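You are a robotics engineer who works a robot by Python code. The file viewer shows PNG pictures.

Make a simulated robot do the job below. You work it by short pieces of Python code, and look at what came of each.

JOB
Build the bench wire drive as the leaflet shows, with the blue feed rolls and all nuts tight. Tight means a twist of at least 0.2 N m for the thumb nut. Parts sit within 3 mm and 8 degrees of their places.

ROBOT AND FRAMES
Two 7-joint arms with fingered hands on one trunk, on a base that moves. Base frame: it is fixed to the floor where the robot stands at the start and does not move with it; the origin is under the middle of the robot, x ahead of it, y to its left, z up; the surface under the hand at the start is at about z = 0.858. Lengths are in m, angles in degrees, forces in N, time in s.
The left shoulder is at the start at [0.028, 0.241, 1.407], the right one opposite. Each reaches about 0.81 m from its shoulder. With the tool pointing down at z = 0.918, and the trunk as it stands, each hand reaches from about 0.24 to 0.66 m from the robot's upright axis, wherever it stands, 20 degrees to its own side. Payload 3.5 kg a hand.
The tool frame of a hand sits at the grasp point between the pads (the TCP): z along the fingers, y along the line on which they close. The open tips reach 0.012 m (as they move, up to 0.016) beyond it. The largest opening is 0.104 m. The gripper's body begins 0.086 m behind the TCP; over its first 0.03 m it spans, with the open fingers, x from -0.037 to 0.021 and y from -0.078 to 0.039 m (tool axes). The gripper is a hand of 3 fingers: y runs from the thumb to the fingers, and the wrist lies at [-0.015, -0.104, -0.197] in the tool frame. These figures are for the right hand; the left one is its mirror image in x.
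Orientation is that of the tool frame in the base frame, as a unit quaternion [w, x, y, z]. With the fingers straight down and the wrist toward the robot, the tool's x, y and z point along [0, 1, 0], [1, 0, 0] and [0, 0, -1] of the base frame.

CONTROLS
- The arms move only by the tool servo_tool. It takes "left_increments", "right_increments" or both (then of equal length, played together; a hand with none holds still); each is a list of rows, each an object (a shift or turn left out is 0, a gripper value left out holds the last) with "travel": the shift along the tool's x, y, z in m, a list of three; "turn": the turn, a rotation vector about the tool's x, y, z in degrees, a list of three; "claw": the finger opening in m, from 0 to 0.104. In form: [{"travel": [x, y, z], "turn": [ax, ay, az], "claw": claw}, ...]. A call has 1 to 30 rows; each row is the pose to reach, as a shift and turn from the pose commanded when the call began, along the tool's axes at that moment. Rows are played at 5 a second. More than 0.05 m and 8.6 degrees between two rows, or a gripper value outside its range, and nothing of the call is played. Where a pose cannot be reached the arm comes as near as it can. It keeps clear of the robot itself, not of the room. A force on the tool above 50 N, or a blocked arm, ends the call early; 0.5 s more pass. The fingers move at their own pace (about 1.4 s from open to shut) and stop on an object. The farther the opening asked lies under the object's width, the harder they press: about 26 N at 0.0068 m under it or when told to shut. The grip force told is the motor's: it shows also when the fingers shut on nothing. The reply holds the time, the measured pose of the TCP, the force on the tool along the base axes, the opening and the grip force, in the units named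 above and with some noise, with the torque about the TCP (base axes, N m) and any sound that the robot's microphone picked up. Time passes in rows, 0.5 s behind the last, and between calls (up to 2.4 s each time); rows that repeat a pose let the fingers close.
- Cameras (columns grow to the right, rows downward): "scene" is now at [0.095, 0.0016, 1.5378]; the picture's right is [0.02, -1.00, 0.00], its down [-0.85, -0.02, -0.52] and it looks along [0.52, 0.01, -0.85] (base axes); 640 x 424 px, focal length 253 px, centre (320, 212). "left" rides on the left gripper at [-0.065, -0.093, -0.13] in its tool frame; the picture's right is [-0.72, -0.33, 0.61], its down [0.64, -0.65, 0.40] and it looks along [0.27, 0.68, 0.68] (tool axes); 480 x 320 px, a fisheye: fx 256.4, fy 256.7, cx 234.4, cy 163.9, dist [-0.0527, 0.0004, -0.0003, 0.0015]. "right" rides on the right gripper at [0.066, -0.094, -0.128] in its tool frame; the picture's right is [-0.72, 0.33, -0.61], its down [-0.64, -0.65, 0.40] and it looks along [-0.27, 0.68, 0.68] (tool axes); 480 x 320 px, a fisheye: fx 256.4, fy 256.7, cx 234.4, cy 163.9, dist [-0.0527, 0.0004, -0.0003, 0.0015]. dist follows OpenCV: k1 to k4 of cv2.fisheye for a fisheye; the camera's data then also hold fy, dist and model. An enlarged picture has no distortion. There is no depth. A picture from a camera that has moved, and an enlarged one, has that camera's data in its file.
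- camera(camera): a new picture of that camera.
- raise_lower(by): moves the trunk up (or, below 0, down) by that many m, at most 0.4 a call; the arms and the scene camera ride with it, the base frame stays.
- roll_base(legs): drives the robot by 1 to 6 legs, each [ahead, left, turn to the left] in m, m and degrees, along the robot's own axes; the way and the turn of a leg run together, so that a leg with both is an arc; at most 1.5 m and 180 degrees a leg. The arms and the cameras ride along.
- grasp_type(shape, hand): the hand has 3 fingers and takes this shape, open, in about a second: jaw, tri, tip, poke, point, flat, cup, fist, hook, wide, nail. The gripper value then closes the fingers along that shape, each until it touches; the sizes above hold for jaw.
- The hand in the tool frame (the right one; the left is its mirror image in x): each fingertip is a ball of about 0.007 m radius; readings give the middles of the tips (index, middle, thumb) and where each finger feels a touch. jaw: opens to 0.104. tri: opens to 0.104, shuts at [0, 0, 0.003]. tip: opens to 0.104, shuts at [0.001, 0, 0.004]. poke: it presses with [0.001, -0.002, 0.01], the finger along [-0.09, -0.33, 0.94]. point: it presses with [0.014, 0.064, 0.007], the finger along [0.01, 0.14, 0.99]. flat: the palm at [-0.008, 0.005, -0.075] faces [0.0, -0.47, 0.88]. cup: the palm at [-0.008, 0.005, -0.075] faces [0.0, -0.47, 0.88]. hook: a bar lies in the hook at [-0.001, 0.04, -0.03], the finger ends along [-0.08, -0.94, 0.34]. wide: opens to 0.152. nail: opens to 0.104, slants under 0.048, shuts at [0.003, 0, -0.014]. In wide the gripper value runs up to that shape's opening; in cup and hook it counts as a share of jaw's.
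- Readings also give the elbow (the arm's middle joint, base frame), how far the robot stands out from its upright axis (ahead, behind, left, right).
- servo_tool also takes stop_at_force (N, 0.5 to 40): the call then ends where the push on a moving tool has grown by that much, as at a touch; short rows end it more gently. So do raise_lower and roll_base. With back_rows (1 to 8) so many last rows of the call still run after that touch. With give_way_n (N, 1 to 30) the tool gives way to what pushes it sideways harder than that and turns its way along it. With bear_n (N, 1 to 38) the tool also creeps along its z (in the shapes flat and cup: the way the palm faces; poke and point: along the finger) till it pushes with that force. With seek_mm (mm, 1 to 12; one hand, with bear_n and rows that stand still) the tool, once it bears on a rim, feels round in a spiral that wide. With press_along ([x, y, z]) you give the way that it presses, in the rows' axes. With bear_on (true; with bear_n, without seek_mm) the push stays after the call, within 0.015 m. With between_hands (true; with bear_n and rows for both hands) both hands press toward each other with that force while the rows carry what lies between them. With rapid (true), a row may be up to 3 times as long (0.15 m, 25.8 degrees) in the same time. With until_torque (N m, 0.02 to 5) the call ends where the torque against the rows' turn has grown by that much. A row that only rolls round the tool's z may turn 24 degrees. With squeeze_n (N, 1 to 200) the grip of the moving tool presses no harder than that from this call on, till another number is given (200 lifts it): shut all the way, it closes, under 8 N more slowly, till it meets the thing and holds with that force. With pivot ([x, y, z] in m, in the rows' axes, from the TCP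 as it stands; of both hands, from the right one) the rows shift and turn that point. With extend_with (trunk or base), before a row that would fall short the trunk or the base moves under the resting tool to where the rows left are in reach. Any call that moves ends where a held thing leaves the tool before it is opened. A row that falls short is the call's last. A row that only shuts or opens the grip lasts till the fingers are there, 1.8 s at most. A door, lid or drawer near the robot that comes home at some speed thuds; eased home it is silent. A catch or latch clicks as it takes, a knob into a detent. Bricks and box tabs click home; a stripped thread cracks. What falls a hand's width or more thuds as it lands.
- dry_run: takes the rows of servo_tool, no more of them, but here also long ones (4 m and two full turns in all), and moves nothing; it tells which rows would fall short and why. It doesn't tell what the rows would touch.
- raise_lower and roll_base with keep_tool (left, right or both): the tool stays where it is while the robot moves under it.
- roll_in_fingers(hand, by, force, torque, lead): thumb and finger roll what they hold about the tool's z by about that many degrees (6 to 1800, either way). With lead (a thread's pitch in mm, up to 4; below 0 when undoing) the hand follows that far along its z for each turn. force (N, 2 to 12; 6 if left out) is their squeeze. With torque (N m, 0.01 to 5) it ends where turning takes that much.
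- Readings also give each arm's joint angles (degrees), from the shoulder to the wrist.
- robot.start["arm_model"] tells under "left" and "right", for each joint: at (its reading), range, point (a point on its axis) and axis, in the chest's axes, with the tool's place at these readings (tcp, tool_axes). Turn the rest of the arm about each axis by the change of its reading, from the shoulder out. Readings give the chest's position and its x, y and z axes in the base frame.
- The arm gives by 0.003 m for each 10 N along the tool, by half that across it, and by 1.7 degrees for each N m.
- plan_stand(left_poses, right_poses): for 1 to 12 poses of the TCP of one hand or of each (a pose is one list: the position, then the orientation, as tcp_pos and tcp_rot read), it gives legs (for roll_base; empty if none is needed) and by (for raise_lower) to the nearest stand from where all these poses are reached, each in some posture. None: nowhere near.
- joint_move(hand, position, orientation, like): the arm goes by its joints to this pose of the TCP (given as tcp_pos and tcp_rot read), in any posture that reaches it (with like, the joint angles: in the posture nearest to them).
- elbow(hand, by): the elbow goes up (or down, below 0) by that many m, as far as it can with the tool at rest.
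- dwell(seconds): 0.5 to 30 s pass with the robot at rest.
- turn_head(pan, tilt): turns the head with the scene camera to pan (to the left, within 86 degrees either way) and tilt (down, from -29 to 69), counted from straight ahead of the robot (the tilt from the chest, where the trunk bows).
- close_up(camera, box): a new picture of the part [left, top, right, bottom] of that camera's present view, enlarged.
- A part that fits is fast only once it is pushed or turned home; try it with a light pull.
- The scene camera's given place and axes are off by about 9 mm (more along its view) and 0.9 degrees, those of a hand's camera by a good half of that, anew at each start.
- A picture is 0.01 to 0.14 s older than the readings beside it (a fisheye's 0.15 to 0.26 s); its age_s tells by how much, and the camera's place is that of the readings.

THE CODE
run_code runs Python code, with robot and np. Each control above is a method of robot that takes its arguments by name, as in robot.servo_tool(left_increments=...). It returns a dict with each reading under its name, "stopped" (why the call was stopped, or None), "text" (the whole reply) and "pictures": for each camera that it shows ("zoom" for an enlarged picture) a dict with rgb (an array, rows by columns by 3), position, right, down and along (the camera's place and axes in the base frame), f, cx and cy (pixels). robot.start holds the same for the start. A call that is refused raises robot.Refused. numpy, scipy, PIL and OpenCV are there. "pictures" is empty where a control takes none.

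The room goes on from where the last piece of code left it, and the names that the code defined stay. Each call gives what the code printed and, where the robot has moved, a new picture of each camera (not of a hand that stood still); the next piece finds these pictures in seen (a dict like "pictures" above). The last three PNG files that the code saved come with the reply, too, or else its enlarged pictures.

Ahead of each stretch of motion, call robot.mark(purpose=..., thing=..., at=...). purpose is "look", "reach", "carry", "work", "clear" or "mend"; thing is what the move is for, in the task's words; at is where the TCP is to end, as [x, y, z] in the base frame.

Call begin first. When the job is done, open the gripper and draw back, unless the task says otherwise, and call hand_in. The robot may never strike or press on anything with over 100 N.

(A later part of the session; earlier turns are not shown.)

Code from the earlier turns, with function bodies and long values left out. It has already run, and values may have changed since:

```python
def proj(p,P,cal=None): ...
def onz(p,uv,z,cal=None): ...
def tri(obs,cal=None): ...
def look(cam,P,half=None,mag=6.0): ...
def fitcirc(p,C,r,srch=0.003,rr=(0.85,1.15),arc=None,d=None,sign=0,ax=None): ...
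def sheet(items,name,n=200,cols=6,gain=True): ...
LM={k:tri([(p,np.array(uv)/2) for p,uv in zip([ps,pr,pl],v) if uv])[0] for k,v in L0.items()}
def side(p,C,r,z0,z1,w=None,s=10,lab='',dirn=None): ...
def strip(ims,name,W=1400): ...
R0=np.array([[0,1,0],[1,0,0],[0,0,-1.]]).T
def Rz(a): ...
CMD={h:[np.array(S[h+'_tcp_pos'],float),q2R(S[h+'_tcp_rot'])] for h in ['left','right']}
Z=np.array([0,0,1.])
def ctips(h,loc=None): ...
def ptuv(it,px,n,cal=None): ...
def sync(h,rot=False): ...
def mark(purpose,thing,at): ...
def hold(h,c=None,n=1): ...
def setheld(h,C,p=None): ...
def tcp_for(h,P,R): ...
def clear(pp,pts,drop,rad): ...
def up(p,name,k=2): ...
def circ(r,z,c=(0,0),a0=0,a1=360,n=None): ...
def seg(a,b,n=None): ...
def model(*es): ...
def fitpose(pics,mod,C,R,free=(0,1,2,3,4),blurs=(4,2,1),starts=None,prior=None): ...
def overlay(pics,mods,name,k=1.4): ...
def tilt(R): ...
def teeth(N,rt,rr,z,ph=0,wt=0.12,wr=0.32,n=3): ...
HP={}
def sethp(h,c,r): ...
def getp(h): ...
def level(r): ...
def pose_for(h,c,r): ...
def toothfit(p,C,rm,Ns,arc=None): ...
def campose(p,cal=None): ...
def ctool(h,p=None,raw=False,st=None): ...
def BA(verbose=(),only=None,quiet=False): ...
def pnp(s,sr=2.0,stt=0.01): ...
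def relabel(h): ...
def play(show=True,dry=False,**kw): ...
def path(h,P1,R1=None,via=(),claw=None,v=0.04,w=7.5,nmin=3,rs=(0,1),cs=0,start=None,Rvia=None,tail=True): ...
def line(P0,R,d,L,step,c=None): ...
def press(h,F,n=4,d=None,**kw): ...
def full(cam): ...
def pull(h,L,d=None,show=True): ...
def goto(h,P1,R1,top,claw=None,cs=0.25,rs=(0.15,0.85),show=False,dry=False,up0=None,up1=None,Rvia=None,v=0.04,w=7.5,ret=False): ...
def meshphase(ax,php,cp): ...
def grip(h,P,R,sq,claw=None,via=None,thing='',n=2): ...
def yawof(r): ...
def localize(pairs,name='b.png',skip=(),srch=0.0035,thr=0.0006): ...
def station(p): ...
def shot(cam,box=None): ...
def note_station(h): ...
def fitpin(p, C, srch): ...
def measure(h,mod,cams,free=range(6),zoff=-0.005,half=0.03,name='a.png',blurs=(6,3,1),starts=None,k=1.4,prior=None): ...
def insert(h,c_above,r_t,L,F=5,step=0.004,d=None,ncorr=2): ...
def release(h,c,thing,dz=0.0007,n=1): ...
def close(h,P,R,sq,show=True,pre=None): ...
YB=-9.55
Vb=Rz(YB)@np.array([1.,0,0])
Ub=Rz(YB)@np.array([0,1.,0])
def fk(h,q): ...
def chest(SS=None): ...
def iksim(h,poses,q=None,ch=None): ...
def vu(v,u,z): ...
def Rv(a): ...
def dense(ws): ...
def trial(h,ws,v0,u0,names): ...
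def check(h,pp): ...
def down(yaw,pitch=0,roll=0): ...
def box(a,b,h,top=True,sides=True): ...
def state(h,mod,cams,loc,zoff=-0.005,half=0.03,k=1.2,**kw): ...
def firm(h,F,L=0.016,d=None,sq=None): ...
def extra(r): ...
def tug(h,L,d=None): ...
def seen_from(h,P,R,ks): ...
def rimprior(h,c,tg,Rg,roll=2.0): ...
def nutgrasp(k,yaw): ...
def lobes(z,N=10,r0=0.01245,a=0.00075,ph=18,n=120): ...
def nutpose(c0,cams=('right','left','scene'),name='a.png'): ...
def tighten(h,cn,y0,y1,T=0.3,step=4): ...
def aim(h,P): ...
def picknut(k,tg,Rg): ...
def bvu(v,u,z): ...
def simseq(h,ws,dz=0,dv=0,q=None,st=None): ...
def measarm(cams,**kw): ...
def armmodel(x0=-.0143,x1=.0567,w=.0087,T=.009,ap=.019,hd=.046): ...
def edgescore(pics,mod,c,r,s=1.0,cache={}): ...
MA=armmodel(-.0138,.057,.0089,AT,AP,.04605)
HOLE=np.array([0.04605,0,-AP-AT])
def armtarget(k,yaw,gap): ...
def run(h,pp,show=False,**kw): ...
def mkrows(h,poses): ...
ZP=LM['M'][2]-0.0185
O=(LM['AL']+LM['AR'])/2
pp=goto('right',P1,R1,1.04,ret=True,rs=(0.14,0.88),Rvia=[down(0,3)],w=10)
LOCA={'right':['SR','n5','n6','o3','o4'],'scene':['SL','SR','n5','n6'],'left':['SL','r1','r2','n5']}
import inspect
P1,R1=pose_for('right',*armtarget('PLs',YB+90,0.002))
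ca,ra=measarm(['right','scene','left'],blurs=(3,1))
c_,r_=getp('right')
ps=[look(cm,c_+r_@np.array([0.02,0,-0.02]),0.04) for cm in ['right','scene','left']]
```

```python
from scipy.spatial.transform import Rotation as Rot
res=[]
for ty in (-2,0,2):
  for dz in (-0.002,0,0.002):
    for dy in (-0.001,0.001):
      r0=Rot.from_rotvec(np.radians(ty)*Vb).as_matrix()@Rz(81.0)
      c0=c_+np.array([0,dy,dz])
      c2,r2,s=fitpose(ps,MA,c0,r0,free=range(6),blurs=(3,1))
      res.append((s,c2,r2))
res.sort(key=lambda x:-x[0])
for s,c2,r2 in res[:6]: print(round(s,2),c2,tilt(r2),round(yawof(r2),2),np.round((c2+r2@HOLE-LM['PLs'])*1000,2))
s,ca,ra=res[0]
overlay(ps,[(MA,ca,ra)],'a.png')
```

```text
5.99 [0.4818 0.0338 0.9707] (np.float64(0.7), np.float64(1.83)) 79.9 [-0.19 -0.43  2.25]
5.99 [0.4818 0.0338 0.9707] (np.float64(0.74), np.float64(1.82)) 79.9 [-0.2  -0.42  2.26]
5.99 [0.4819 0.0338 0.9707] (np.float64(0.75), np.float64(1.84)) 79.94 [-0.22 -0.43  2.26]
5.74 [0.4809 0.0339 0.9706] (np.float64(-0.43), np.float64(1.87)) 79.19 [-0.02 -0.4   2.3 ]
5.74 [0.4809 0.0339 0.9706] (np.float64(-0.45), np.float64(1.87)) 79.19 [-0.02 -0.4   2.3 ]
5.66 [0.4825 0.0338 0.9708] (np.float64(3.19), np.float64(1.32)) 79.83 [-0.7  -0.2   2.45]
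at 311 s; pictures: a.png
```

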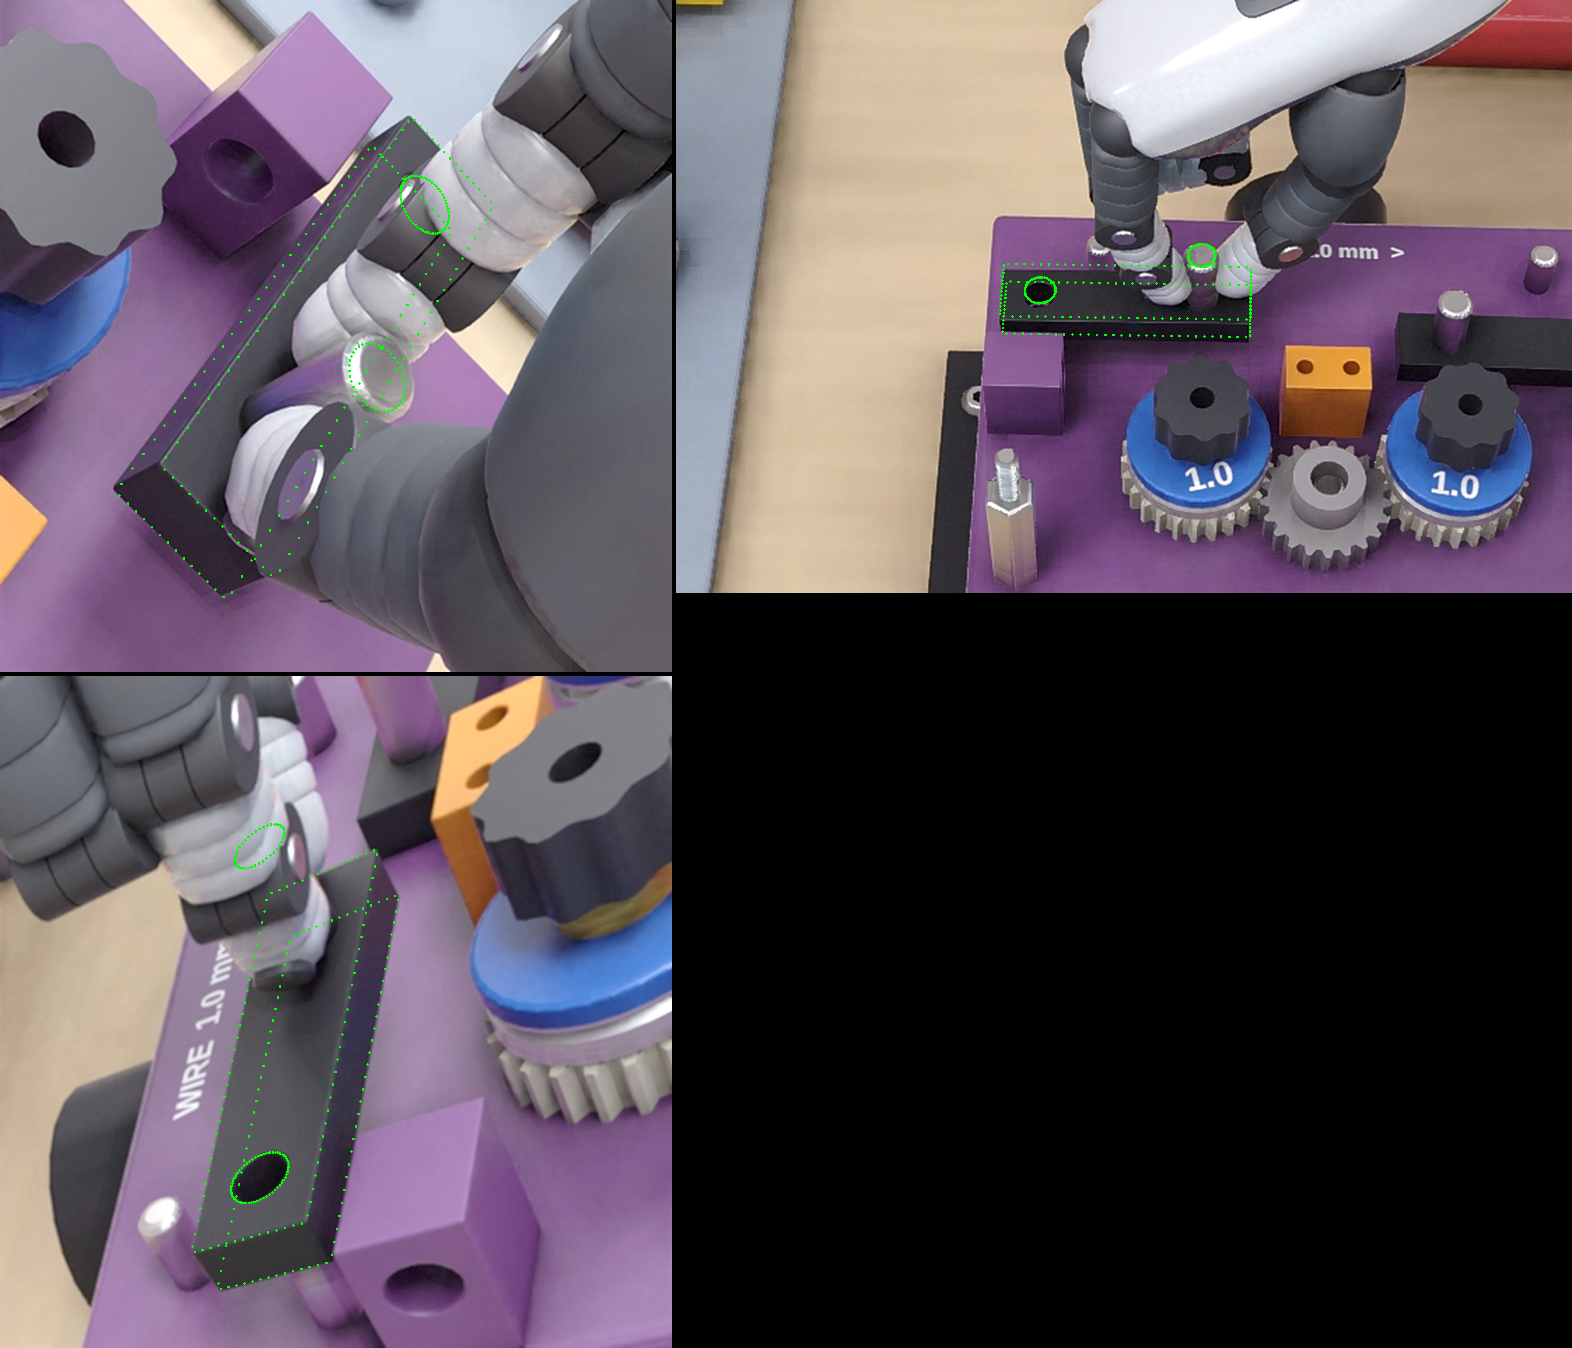

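```python
sethp('right',ca,ra)
P0,Rs=pose_for('right',*armtarget('PLs',YB+90,0.0015))
print(P0,CMD['right'][0])
mark('carry','black arm',P0-0.021*Z)
rows=[(P0,Rs,None)]*2+line(P0,Rs,-Z,0.0255,0.0035)
print(len(rows))
play(right=rows,stop_at_force=2.5)
localize(LOCA); relabel('right')
ca,ra=measarm(['right','scene','left'],blurs=(3,1))
print((ca+ra@HOLE-LM['PLs'])*1000)
```

```text
in hand [ 0.87 -0.66 -6.29] tilt (np.float64(6.75), np.float64(0.5))
[0.4829 0.0346 0.9623] [0.4826 0.035  0.9645]
10
   clock: 313.8
   right_tcp_pos: [0.4827, 0.0344, 0.9434]
   right_tcp_rot: [-0.002, 0.005, 0.998, 0.06]
   right_force: [0.3, 0.4, 0.8]
   right_wrist_torque: [0.0, -0.02, -0.01]
   right_opening: 0.0065
   right_finger_force: 10.0
   right_shape: tip
   right_fingertips: [[0.0005, 0.0084, 0.0035], [-0.008, -0.002, -0.059], [0.0004, -0.0115, 0.0016]]
   right_touch: [[0.0014, 0.0036, 0.004], -, [0.0013, -0.0056, 0.0031]]
   right_joint angles: [38.7, 12.9, -40.2, 79.9, 70.6, -80.0, -62.4]
   right joints allow a turn about the tool's z of: [100.0, -110.0]
   stops so far: 1
   stopped in row 10 (right hand): the force on the tool changed by as much as was asked; the commanded pose now lies on the row's line, as far along as the tool got
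rms mm 0.111 n 477 cost 598 dof 1048 bad: []
right est-cmd [ 0.44 -0.42 -1.29] [0.05 0.02 0.16] stn rot [0.04 0.02 0.  ]
left est-cmd [ 0.29  0.3  -0.54] [ 0.02  0.02 -0.04] stn rot [0.01 0.09 0.06]
arm [0.4817 0.0335 0.9475] moved [-0.55  0.88 -0.76] tilt [0.05 0.21] yaw 79.87 score 5.12
in hand [ 1.42  0.12 -5.43] tilt (np.float64(7.15), np.float64(0.23))
[  0.0641   0.0606 -19.5942]
at 314 s; pictures: scene, right, b.png, a.png
```

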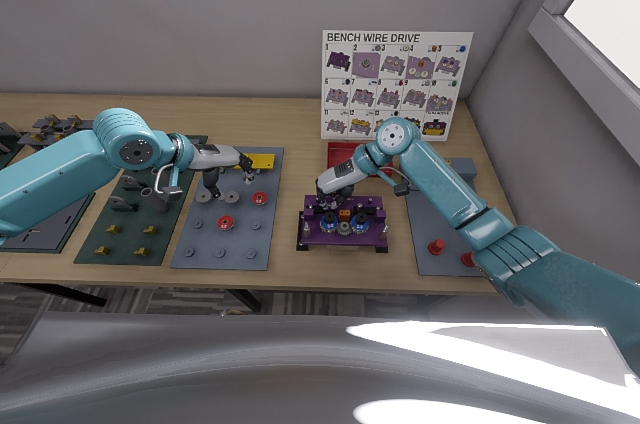

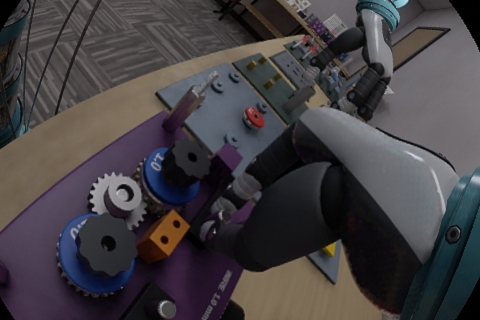

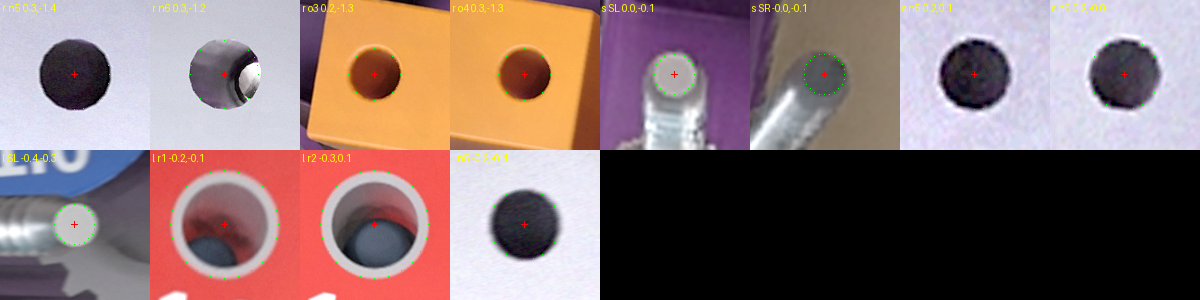

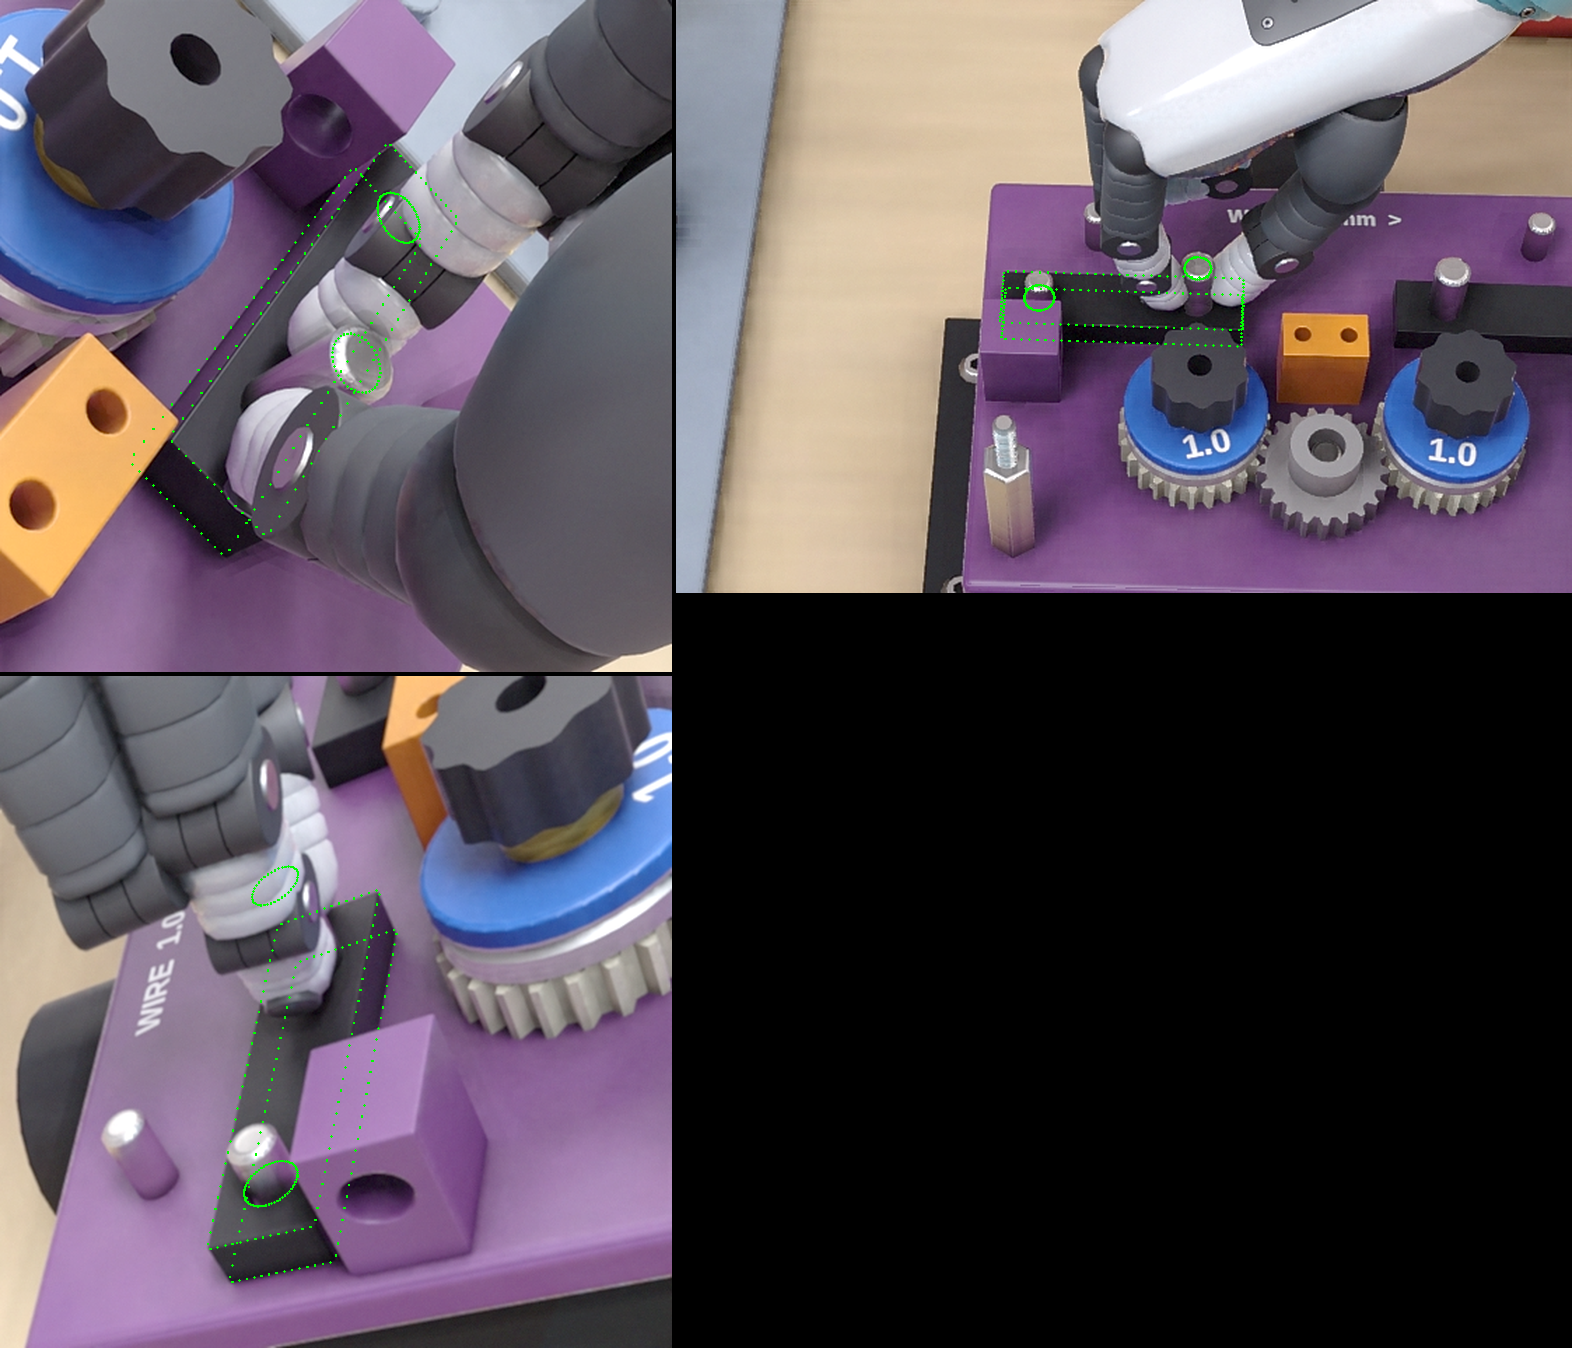

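```python
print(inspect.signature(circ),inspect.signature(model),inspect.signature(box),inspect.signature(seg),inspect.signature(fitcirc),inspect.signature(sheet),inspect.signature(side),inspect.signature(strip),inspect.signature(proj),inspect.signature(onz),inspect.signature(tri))
print(type(MA),[ (type(m),getattr(m,'shape',None)) for m in MA] if not isinstance(MA,dict) else MA.keys())
c=circ(0.004,0); print(type(c),[getattr(m,'shape',None) for m in c])
pL=look('left',bvu(0.0205,0.097,ZP+0.018),0.02)
pR=look('right',bvu(0.0205,0.075,ZP+0.018),0.02)
pK=look('scene',LM['k1']-0.018*Z,0.03)
from PIL import Image
def stack(ps,name,k=1.5):
    ims=[Image.fromarray(p['rgb'] if isinstance(p,dict) else p) for p in ps]
    ims=[i.resize((int(i.width*k),int(i.height*k)),Image.LANCZOS) for i in ims]
    W=sum(i.width for i in ims);H=max(i.height for i in ims)
    o=Image.new('RGB',(W,H));x=0
    for i in ims:o.paste(i,(x,0));x+=i.width
    o.save(name)
stack([pL,pR,pK],'a.png',1.0)
```

```text
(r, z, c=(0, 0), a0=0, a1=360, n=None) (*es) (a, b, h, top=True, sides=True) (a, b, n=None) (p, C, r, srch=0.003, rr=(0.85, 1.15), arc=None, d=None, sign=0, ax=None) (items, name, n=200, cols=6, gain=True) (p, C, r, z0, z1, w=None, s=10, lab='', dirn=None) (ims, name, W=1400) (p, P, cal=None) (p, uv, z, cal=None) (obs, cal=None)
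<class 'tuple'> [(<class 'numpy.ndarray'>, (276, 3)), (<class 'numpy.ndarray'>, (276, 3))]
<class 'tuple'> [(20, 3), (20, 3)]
at 314 s; pictures: a.png
```

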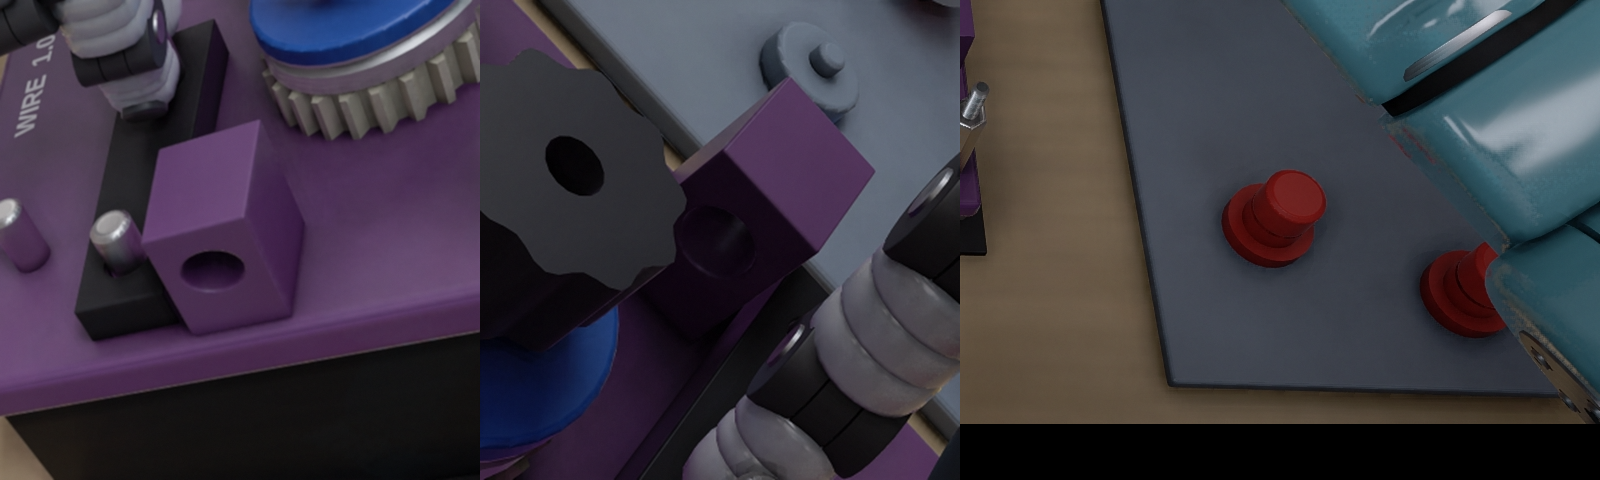

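```python
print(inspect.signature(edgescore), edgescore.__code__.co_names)
print(c[0][:3],c[1][:3])
print(pL.keys())
def rect(p,org,ex,ey,w,h,s=12):
    # orthorectify picture p on a plane
    xs=(np.arange(int(w*1000*s))/(1000*s)-w/2); ys=(h/2-np.arange(int(h*1000*s))/(1000*s))
    X,Y=np.meshgrid(xs,ys); Pw=org+X[...,None]*ex+Y[...,None]*ey
    uv=proj(p,Pw.reshape(-1,3)).reshape(X.shape+(2,)).astype(np.float32)
    import cv2
    im=cv2.remap(p['rgb'],uv[...,0],uv[...,1],cv2.INTER_CUBIC)
    im=np.clip(im.astype(float)*(200/np.percentile(im,97)),0,255).astype(np.uint8)
    return im
from PIL import ImageDraw
def grid(im,w,h,s=12,st=5):
    I=Image.fromarray(im);d=ImageDraw.Draw(I)
    for a in range(-60,61,st):
        x=(a+w*500)*s; y=(h*500-a)*s
        for b in range(-60,61,st):
            yy=(h*500-b)*s
            d.line([(x-2,yy),(x+2,yy)],fill=(0,255,0));d.line([(x,yy-2),(x,yy+2)],fill=(0,255,0))
        d.text((x+2,2),str(a),fill=(255,255,0)); d.text((2,y),str(a),fill=(255,255,0))
    return np.array(I)
a=grid(rect(pL,bvu(0.0205,0.097,ZP+0.015),Vb,Z,0.04,0.04),0.04,0.04)
b=grid(rect(pR,bvu(0.0205,0.075,ZP+0.015),Vb,Z,0.04,0.04),0.04,0.04)
c1_=grid(rect(pL,bvu(0.0205,0.086,ZP+0.0275),Vb,Ub,0.04,0.04),0.04,0.04)
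c2_=grid(rect(pR,bvu(0.0205,0.086,ZP+0.0275),Vb,Ub,0.04,0.04),0.04,0.04)
pS=look('scene',bvu(0.0205,0.086,ZP+0.018),0.02)
c3_=grid(rect(pS,bvu(0.0205,0.086,ZP+0.0275),Vb,Ub,0.04,0.04),0.04,0.04)
stack([a,b],'a.png',1.2);stack([c1_,c2_,c3_],'b.png',1.0)
```

```text
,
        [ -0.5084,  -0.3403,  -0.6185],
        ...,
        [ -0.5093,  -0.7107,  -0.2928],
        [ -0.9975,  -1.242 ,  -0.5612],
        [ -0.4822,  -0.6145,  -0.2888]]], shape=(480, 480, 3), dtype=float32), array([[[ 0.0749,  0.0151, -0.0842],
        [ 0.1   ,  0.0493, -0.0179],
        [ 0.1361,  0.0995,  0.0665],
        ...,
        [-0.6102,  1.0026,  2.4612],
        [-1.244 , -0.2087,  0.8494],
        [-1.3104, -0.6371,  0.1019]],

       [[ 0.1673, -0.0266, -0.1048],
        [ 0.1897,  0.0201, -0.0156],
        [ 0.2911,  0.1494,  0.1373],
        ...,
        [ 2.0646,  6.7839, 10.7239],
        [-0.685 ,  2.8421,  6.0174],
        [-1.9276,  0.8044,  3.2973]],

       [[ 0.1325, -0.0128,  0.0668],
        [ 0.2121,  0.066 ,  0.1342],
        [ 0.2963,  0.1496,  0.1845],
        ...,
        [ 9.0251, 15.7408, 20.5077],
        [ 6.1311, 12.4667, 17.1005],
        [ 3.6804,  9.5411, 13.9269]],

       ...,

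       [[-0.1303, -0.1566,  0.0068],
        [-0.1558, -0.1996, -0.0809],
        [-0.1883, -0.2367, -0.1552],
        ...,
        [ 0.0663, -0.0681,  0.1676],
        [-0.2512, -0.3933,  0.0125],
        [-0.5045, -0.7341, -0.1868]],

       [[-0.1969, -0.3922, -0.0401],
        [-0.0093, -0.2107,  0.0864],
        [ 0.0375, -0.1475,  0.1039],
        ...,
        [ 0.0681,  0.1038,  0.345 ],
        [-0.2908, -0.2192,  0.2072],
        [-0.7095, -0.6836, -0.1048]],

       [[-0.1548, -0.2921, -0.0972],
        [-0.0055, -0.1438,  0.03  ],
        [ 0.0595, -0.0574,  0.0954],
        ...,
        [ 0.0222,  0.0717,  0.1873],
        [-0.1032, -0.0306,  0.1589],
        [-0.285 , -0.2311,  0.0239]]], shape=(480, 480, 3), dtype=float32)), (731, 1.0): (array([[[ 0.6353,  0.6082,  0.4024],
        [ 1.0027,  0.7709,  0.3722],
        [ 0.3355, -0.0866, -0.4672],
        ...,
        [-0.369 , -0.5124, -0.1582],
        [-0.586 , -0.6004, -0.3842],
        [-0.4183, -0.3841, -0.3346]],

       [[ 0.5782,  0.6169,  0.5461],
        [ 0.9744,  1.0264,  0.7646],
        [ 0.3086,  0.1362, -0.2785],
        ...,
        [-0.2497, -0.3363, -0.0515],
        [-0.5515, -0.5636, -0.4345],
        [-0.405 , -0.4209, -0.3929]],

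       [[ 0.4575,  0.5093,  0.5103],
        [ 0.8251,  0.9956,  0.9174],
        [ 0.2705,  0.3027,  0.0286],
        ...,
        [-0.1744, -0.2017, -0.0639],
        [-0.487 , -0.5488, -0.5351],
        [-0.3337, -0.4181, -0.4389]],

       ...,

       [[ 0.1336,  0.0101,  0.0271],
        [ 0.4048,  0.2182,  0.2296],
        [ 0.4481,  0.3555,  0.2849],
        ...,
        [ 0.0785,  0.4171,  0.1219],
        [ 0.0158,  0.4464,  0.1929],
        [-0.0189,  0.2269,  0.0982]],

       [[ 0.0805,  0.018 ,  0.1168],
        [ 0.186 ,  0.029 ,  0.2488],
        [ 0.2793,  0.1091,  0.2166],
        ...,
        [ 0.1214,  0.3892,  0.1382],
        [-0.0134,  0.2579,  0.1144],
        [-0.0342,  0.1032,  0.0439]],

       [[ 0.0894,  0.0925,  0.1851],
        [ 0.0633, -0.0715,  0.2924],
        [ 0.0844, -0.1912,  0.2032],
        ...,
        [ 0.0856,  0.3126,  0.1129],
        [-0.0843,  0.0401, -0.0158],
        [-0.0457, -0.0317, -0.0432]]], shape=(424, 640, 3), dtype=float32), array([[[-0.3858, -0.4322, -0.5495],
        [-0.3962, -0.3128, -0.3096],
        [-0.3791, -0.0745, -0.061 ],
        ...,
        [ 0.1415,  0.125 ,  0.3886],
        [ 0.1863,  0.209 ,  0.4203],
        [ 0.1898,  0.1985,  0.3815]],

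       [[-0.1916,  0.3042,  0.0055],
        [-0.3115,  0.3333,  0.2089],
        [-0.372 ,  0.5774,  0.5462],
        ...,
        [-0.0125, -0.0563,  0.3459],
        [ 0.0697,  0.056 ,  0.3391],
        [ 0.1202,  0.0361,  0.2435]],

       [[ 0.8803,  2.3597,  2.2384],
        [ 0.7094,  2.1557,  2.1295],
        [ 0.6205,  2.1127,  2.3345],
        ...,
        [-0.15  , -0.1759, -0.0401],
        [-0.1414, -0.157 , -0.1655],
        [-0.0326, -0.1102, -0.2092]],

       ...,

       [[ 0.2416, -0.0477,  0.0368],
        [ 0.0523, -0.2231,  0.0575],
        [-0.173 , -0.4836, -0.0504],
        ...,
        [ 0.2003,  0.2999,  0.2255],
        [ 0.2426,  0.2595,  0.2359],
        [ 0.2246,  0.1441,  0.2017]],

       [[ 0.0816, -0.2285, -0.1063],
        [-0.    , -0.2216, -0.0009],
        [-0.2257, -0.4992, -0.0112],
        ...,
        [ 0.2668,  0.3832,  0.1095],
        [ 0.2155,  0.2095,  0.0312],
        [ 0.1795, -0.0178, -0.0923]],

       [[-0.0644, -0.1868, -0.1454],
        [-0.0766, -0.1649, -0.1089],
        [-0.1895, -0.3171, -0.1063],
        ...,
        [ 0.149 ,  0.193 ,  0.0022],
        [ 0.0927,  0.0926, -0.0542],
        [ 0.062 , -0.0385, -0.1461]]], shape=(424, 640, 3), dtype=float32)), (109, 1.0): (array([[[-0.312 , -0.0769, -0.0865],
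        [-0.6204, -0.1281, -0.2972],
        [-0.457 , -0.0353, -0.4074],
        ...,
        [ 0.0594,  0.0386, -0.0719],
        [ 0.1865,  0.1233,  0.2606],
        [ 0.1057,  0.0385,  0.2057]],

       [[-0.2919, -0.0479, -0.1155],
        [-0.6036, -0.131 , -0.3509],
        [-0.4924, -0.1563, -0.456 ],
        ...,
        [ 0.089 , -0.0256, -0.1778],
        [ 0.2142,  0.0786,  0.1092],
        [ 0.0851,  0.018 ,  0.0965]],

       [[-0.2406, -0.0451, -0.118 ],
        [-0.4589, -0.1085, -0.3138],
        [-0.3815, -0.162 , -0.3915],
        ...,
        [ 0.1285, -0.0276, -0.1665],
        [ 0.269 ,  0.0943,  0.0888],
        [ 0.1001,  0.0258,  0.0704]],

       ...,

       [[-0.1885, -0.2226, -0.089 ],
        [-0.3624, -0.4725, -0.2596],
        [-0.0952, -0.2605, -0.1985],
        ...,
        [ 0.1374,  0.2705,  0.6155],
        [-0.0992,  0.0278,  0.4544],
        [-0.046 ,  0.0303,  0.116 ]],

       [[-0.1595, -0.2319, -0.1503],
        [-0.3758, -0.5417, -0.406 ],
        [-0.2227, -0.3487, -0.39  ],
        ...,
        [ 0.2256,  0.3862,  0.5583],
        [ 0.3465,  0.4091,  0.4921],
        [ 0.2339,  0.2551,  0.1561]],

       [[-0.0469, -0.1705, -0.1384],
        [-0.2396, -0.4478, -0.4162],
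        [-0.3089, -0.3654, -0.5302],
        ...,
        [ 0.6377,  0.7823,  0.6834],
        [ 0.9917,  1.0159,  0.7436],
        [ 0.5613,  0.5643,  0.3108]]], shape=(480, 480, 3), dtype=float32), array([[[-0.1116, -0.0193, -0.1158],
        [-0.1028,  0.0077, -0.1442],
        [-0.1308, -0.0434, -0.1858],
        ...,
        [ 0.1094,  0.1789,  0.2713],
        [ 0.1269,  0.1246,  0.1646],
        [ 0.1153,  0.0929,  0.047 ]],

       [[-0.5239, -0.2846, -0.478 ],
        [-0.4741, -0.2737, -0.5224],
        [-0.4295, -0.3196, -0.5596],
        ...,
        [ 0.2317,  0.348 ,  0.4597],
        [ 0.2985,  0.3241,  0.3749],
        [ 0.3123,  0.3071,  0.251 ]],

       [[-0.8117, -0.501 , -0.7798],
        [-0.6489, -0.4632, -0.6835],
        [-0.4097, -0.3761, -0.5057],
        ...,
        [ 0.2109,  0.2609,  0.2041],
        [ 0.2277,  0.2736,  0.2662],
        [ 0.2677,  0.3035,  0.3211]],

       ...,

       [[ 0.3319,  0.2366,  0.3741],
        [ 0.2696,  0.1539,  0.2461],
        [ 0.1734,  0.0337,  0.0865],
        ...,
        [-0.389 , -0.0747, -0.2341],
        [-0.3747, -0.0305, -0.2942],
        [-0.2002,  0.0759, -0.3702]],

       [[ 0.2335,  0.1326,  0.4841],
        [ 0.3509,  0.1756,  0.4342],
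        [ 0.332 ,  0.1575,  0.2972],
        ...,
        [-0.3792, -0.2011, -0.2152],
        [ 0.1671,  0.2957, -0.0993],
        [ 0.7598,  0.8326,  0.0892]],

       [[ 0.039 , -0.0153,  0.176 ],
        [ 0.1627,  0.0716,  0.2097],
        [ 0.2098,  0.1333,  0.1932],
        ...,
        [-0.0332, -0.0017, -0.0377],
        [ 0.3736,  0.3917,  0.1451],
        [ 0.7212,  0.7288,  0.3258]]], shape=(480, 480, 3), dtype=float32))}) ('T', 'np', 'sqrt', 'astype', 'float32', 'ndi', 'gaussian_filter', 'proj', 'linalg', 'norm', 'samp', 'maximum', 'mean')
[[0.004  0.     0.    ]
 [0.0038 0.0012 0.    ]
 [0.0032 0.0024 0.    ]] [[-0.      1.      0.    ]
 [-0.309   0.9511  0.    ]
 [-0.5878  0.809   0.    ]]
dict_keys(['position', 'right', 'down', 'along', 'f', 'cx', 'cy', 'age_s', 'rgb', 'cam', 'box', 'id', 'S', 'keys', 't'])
at 314 s; pictures: a.png, b.png
```

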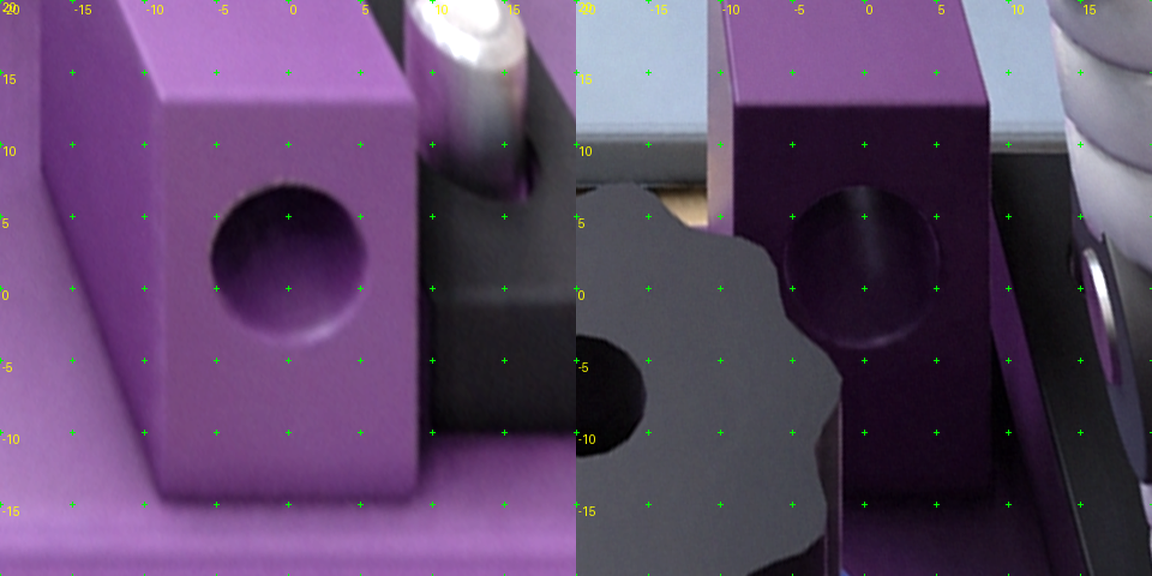

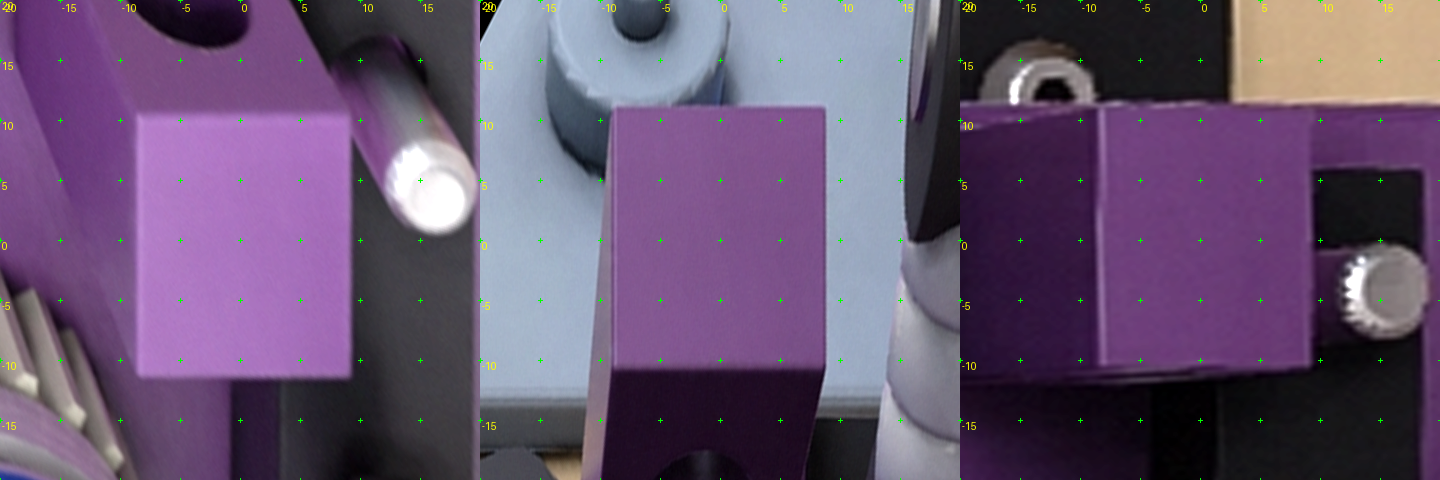

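```python
BORE_H=0.0167;BORE_V=0.0204
print({k:LM[k] for k in ['k1','k2','c1','c2','z1','z2','n2','n4','w1','w2'] if k in LM})
print([k for k in LM])
MK=model(circ(0.0105,0),circ(0.0165,-0.029),circ(0.0165,-0.036))
overlay([pK],[(MK,LM['k1'],np.eye(3))],'a.png',k=2)
RLp=bvu(0.069,0.066,ZP+0.0158);RRp=bvu(0.069,-0.066,ZP+0.0158)
print(RLp,RRp,LM.get('RLs'),LM.get('RRs'),LM.get('RL'),LM.get('RR'))
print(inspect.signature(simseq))
for y1 in (-20,0,20):
  for y2 in (20,45,70):
    print('---',y1,y2)
    simseq('right',[('k1',LM['k1']-0.01*Z,down(y1,2)),('up',LM['k1']+0.09*Z,down(y1,2)),('RL',RLp+0.04*Z,down(y2,2)),('RLd',RLp+0.01*Z,down(y2,2))])
```

```text
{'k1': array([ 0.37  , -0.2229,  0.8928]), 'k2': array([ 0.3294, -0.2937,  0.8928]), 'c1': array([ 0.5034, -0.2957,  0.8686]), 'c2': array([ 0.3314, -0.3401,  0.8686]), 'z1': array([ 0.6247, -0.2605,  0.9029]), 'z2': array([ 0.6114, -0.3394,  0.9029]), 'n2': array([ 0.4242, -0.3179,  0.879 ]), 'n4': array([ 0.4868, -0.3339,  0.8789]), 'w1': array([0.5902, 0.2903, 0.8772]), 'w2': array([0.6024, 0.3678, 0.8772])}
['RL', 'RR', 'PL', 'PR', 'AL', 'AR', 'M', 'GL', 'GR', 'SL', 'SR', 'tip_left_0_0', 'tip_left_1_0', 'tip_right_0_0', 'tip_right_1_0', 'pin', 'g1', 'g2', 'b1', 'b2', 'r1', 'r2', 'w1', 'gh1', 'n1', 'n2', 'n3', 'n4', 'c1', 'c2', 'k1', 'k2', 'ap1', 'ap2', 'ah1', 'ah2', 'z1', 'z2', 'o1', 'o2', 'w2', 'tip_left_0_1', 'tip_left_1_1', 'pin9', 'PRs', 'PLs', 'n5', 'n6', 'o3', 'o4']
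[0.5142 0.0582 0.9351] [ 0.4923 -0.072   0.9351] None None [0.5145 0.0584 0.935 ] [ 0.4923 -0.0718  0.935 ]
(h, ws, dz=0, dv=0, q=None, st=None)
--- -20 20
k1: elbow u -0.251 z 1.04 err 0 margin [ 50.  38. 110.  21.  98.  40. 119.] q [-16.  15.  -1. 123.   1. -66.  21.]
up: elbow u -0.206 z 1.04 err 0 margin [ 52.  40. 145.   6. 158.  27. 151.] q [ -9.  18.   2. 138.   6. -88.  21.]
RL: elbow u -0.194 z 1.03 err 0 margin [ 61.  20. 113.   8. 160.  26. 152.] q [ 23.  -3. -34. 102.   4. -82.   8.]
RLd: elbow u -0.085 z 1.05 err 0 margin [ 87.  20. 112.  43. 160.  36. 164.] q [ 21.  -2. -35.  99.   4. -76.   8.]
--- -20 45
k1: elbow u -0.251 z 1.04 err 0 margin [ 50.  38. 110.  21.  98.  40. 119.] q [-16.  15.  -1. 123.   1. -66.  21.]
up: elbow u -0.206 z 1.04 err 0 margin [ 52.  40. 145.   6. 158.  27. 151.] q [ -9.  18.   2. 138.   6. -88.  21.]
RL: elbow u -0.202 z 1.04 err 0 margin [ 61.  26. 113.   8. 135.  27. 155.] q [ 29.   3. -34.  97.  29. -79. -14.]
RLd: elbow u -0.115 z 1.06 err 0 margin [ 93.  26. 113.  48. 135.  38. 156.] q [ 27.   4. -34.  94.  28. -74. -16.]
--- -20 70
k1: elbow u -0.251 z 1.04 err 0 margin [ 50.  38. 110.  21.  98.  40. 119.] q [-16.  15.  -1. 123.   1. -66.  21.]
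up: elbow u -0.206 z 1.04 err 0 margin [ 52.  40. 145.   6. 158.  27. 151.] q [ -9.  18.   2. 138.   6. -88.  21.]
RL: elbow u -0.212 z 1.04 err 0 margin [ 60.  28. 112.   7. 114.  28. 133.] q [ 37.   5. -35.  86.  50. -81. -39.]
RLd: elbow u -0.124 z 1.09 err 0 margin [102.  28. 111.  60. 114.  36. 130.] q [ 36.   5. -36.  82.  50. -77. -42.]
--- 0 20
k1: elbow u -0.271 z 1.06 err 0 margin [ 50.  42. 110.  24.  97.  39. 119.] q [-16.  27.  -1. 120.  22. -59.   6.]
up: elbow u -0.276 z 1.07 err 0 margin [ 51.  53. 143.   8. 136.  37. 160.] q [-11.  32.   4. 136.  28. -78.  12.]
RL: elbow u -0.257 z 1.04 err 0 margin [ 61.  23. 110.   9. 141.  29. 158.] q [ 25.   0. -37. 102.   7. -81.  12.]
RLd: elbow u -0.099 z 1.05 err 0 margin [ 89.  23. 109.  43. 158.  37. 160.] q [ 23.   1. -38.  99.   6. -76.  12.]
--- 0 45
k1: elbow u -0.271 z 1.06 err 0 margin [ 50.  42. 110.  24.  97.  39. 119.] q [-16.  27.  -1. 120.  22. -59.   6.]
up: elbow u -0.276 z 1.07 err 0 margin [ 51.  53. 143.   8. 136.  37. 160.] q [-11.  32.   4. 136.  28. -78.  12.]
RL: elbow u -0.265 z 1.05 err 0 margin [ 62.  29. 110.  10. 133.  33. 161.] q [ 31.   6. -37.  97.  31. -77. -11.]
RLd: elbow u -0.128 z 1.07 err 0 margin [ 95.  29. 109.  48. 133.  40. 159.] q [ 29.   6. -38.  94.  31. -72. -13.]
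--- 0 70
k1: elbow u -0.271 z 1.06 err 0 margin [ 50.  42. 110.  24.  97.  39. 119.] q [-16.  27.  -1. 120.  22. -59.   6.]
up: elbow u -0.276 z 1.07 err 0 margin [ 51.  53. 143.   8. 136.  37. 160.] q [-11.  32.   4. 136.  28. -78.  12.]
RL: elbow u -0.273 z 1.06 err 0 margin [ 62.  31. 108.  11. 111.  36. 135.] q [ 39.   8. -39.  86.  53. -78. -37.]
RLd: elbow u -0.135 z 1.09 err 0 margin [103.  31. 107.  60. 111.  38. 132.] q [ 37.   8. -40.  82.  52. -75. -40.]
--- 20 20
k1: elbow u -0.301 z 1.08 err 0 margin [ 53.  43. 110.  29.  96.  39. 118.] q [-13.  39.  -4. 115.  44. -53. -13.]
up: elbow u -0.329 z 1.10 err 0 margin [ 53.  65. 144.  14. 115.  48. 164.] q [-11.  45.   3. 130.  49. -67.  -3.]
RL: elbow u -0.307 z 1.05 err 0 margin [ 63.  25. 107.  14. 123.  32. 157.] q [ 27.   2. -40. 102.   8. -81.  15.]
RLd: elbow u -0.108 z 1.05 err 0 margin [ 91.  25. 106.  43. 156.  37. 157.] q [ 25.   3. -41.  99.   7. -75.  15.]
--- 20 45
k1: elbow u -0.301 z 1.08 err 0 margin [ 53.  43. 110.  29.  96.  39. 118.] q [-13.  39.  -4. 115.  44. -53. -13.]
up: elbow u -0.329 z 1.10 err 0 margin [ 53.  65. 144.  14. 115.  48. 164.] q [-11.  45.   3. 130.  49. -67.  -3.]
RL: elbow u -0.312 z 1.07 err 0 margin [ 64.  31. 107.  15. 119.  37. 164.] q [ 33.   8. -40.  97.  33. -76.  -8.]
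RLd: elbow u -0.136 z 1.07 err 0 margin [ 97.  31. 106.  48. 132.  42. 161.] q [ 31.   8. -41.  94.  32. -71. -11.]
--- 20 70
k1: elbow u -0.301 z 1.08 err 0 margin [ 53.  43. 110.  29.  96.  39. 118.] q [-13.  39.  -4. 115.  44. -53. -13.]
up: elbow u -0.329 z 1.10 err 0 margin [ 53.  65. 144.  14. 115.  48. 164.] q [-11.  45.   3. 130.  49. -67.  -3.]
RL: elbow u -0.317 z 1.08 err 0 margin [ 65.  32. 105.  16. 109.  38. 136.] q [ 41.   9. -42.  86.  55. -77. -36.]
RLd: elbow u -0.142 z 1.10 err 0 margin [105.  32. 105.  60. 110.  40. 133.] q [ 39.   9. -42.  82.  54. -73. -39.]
at 314 s; pictures: a.png
```

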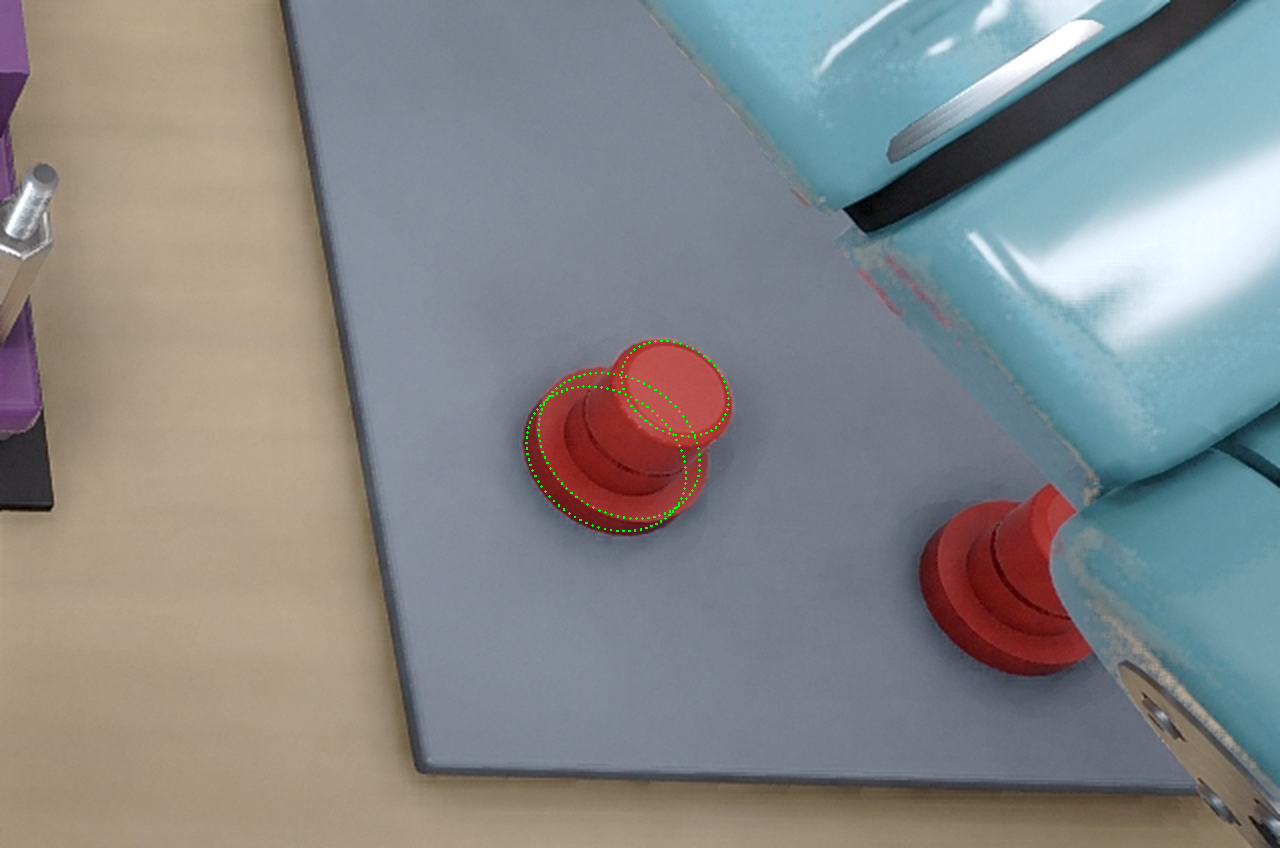

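```python
release('right',0.019,'black arm')
P0,Rc=CMD['right'][0].copy(),CMD['right'][1].copy()
def tipgrasp(c,yaw,depth,pitch=2):
    Rg=down(yaw,pitch)
    return c-depth*Z-Rg@np.array([0.0007,-0.0003,0.0035]),Rg
Pg,Rg=tipgrasp(LM['k1'],0,0.012)
Ph=Pg+0.026*Z
via=[P0+0.028*Z,bvu(0.047,0.0,0.992),bvu(0.045,-0.12,0.985),Ph+np.array([0.012,0.012,0.028])]
pp=path('right',Ph,Rg,via=via,claw=0.036,rs=(0.15,0.9),cs=0.25)
print(len(pp)); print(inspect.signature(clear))
for P,R,c in pp: print(np.round(vu(P),3) if False else np.round(np.r_[(P-O)@Vb,(P-O)@Ub,P[2]],3),round(yawof(R),1),c)
check('right',pp)
```

```text
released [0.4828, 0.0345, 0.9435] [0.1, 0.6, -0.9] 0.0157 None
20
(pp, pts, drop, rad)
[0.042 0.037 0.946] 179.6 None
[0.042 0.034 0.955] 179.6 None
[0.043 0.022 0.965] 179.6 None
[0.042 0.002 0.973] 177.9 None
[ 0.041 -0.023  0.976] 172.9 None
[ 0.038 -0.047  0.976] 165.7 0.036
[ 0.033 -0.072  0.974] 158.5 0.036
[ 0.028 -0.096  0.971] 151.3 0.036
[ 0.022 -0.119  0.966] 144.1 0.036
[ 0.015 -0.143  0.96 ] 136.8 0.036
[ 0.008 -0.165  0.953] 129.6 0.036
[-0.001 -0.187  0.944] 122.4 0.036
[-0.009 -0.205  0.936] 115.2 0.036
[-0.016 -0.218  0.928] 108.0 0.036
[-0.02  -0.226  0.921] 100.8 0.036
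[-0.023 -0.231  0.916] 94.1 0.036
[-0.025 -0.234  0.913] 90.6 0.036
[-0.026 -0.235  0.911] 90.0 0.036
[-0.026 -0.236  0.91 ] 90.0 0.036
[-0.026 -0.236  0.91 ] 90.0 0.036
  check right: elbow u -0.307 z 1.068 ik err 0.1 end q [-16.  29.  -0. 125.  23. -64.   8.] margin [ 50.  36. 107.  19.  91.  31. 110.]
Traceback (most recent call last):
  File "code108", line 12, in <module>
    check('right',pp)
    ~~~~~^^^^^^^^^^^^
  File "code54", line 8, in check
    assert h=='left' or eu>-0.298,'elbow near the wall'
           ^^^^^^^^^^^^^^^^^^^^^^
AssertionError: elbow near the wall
at 315 s; pictures: scene, right
```

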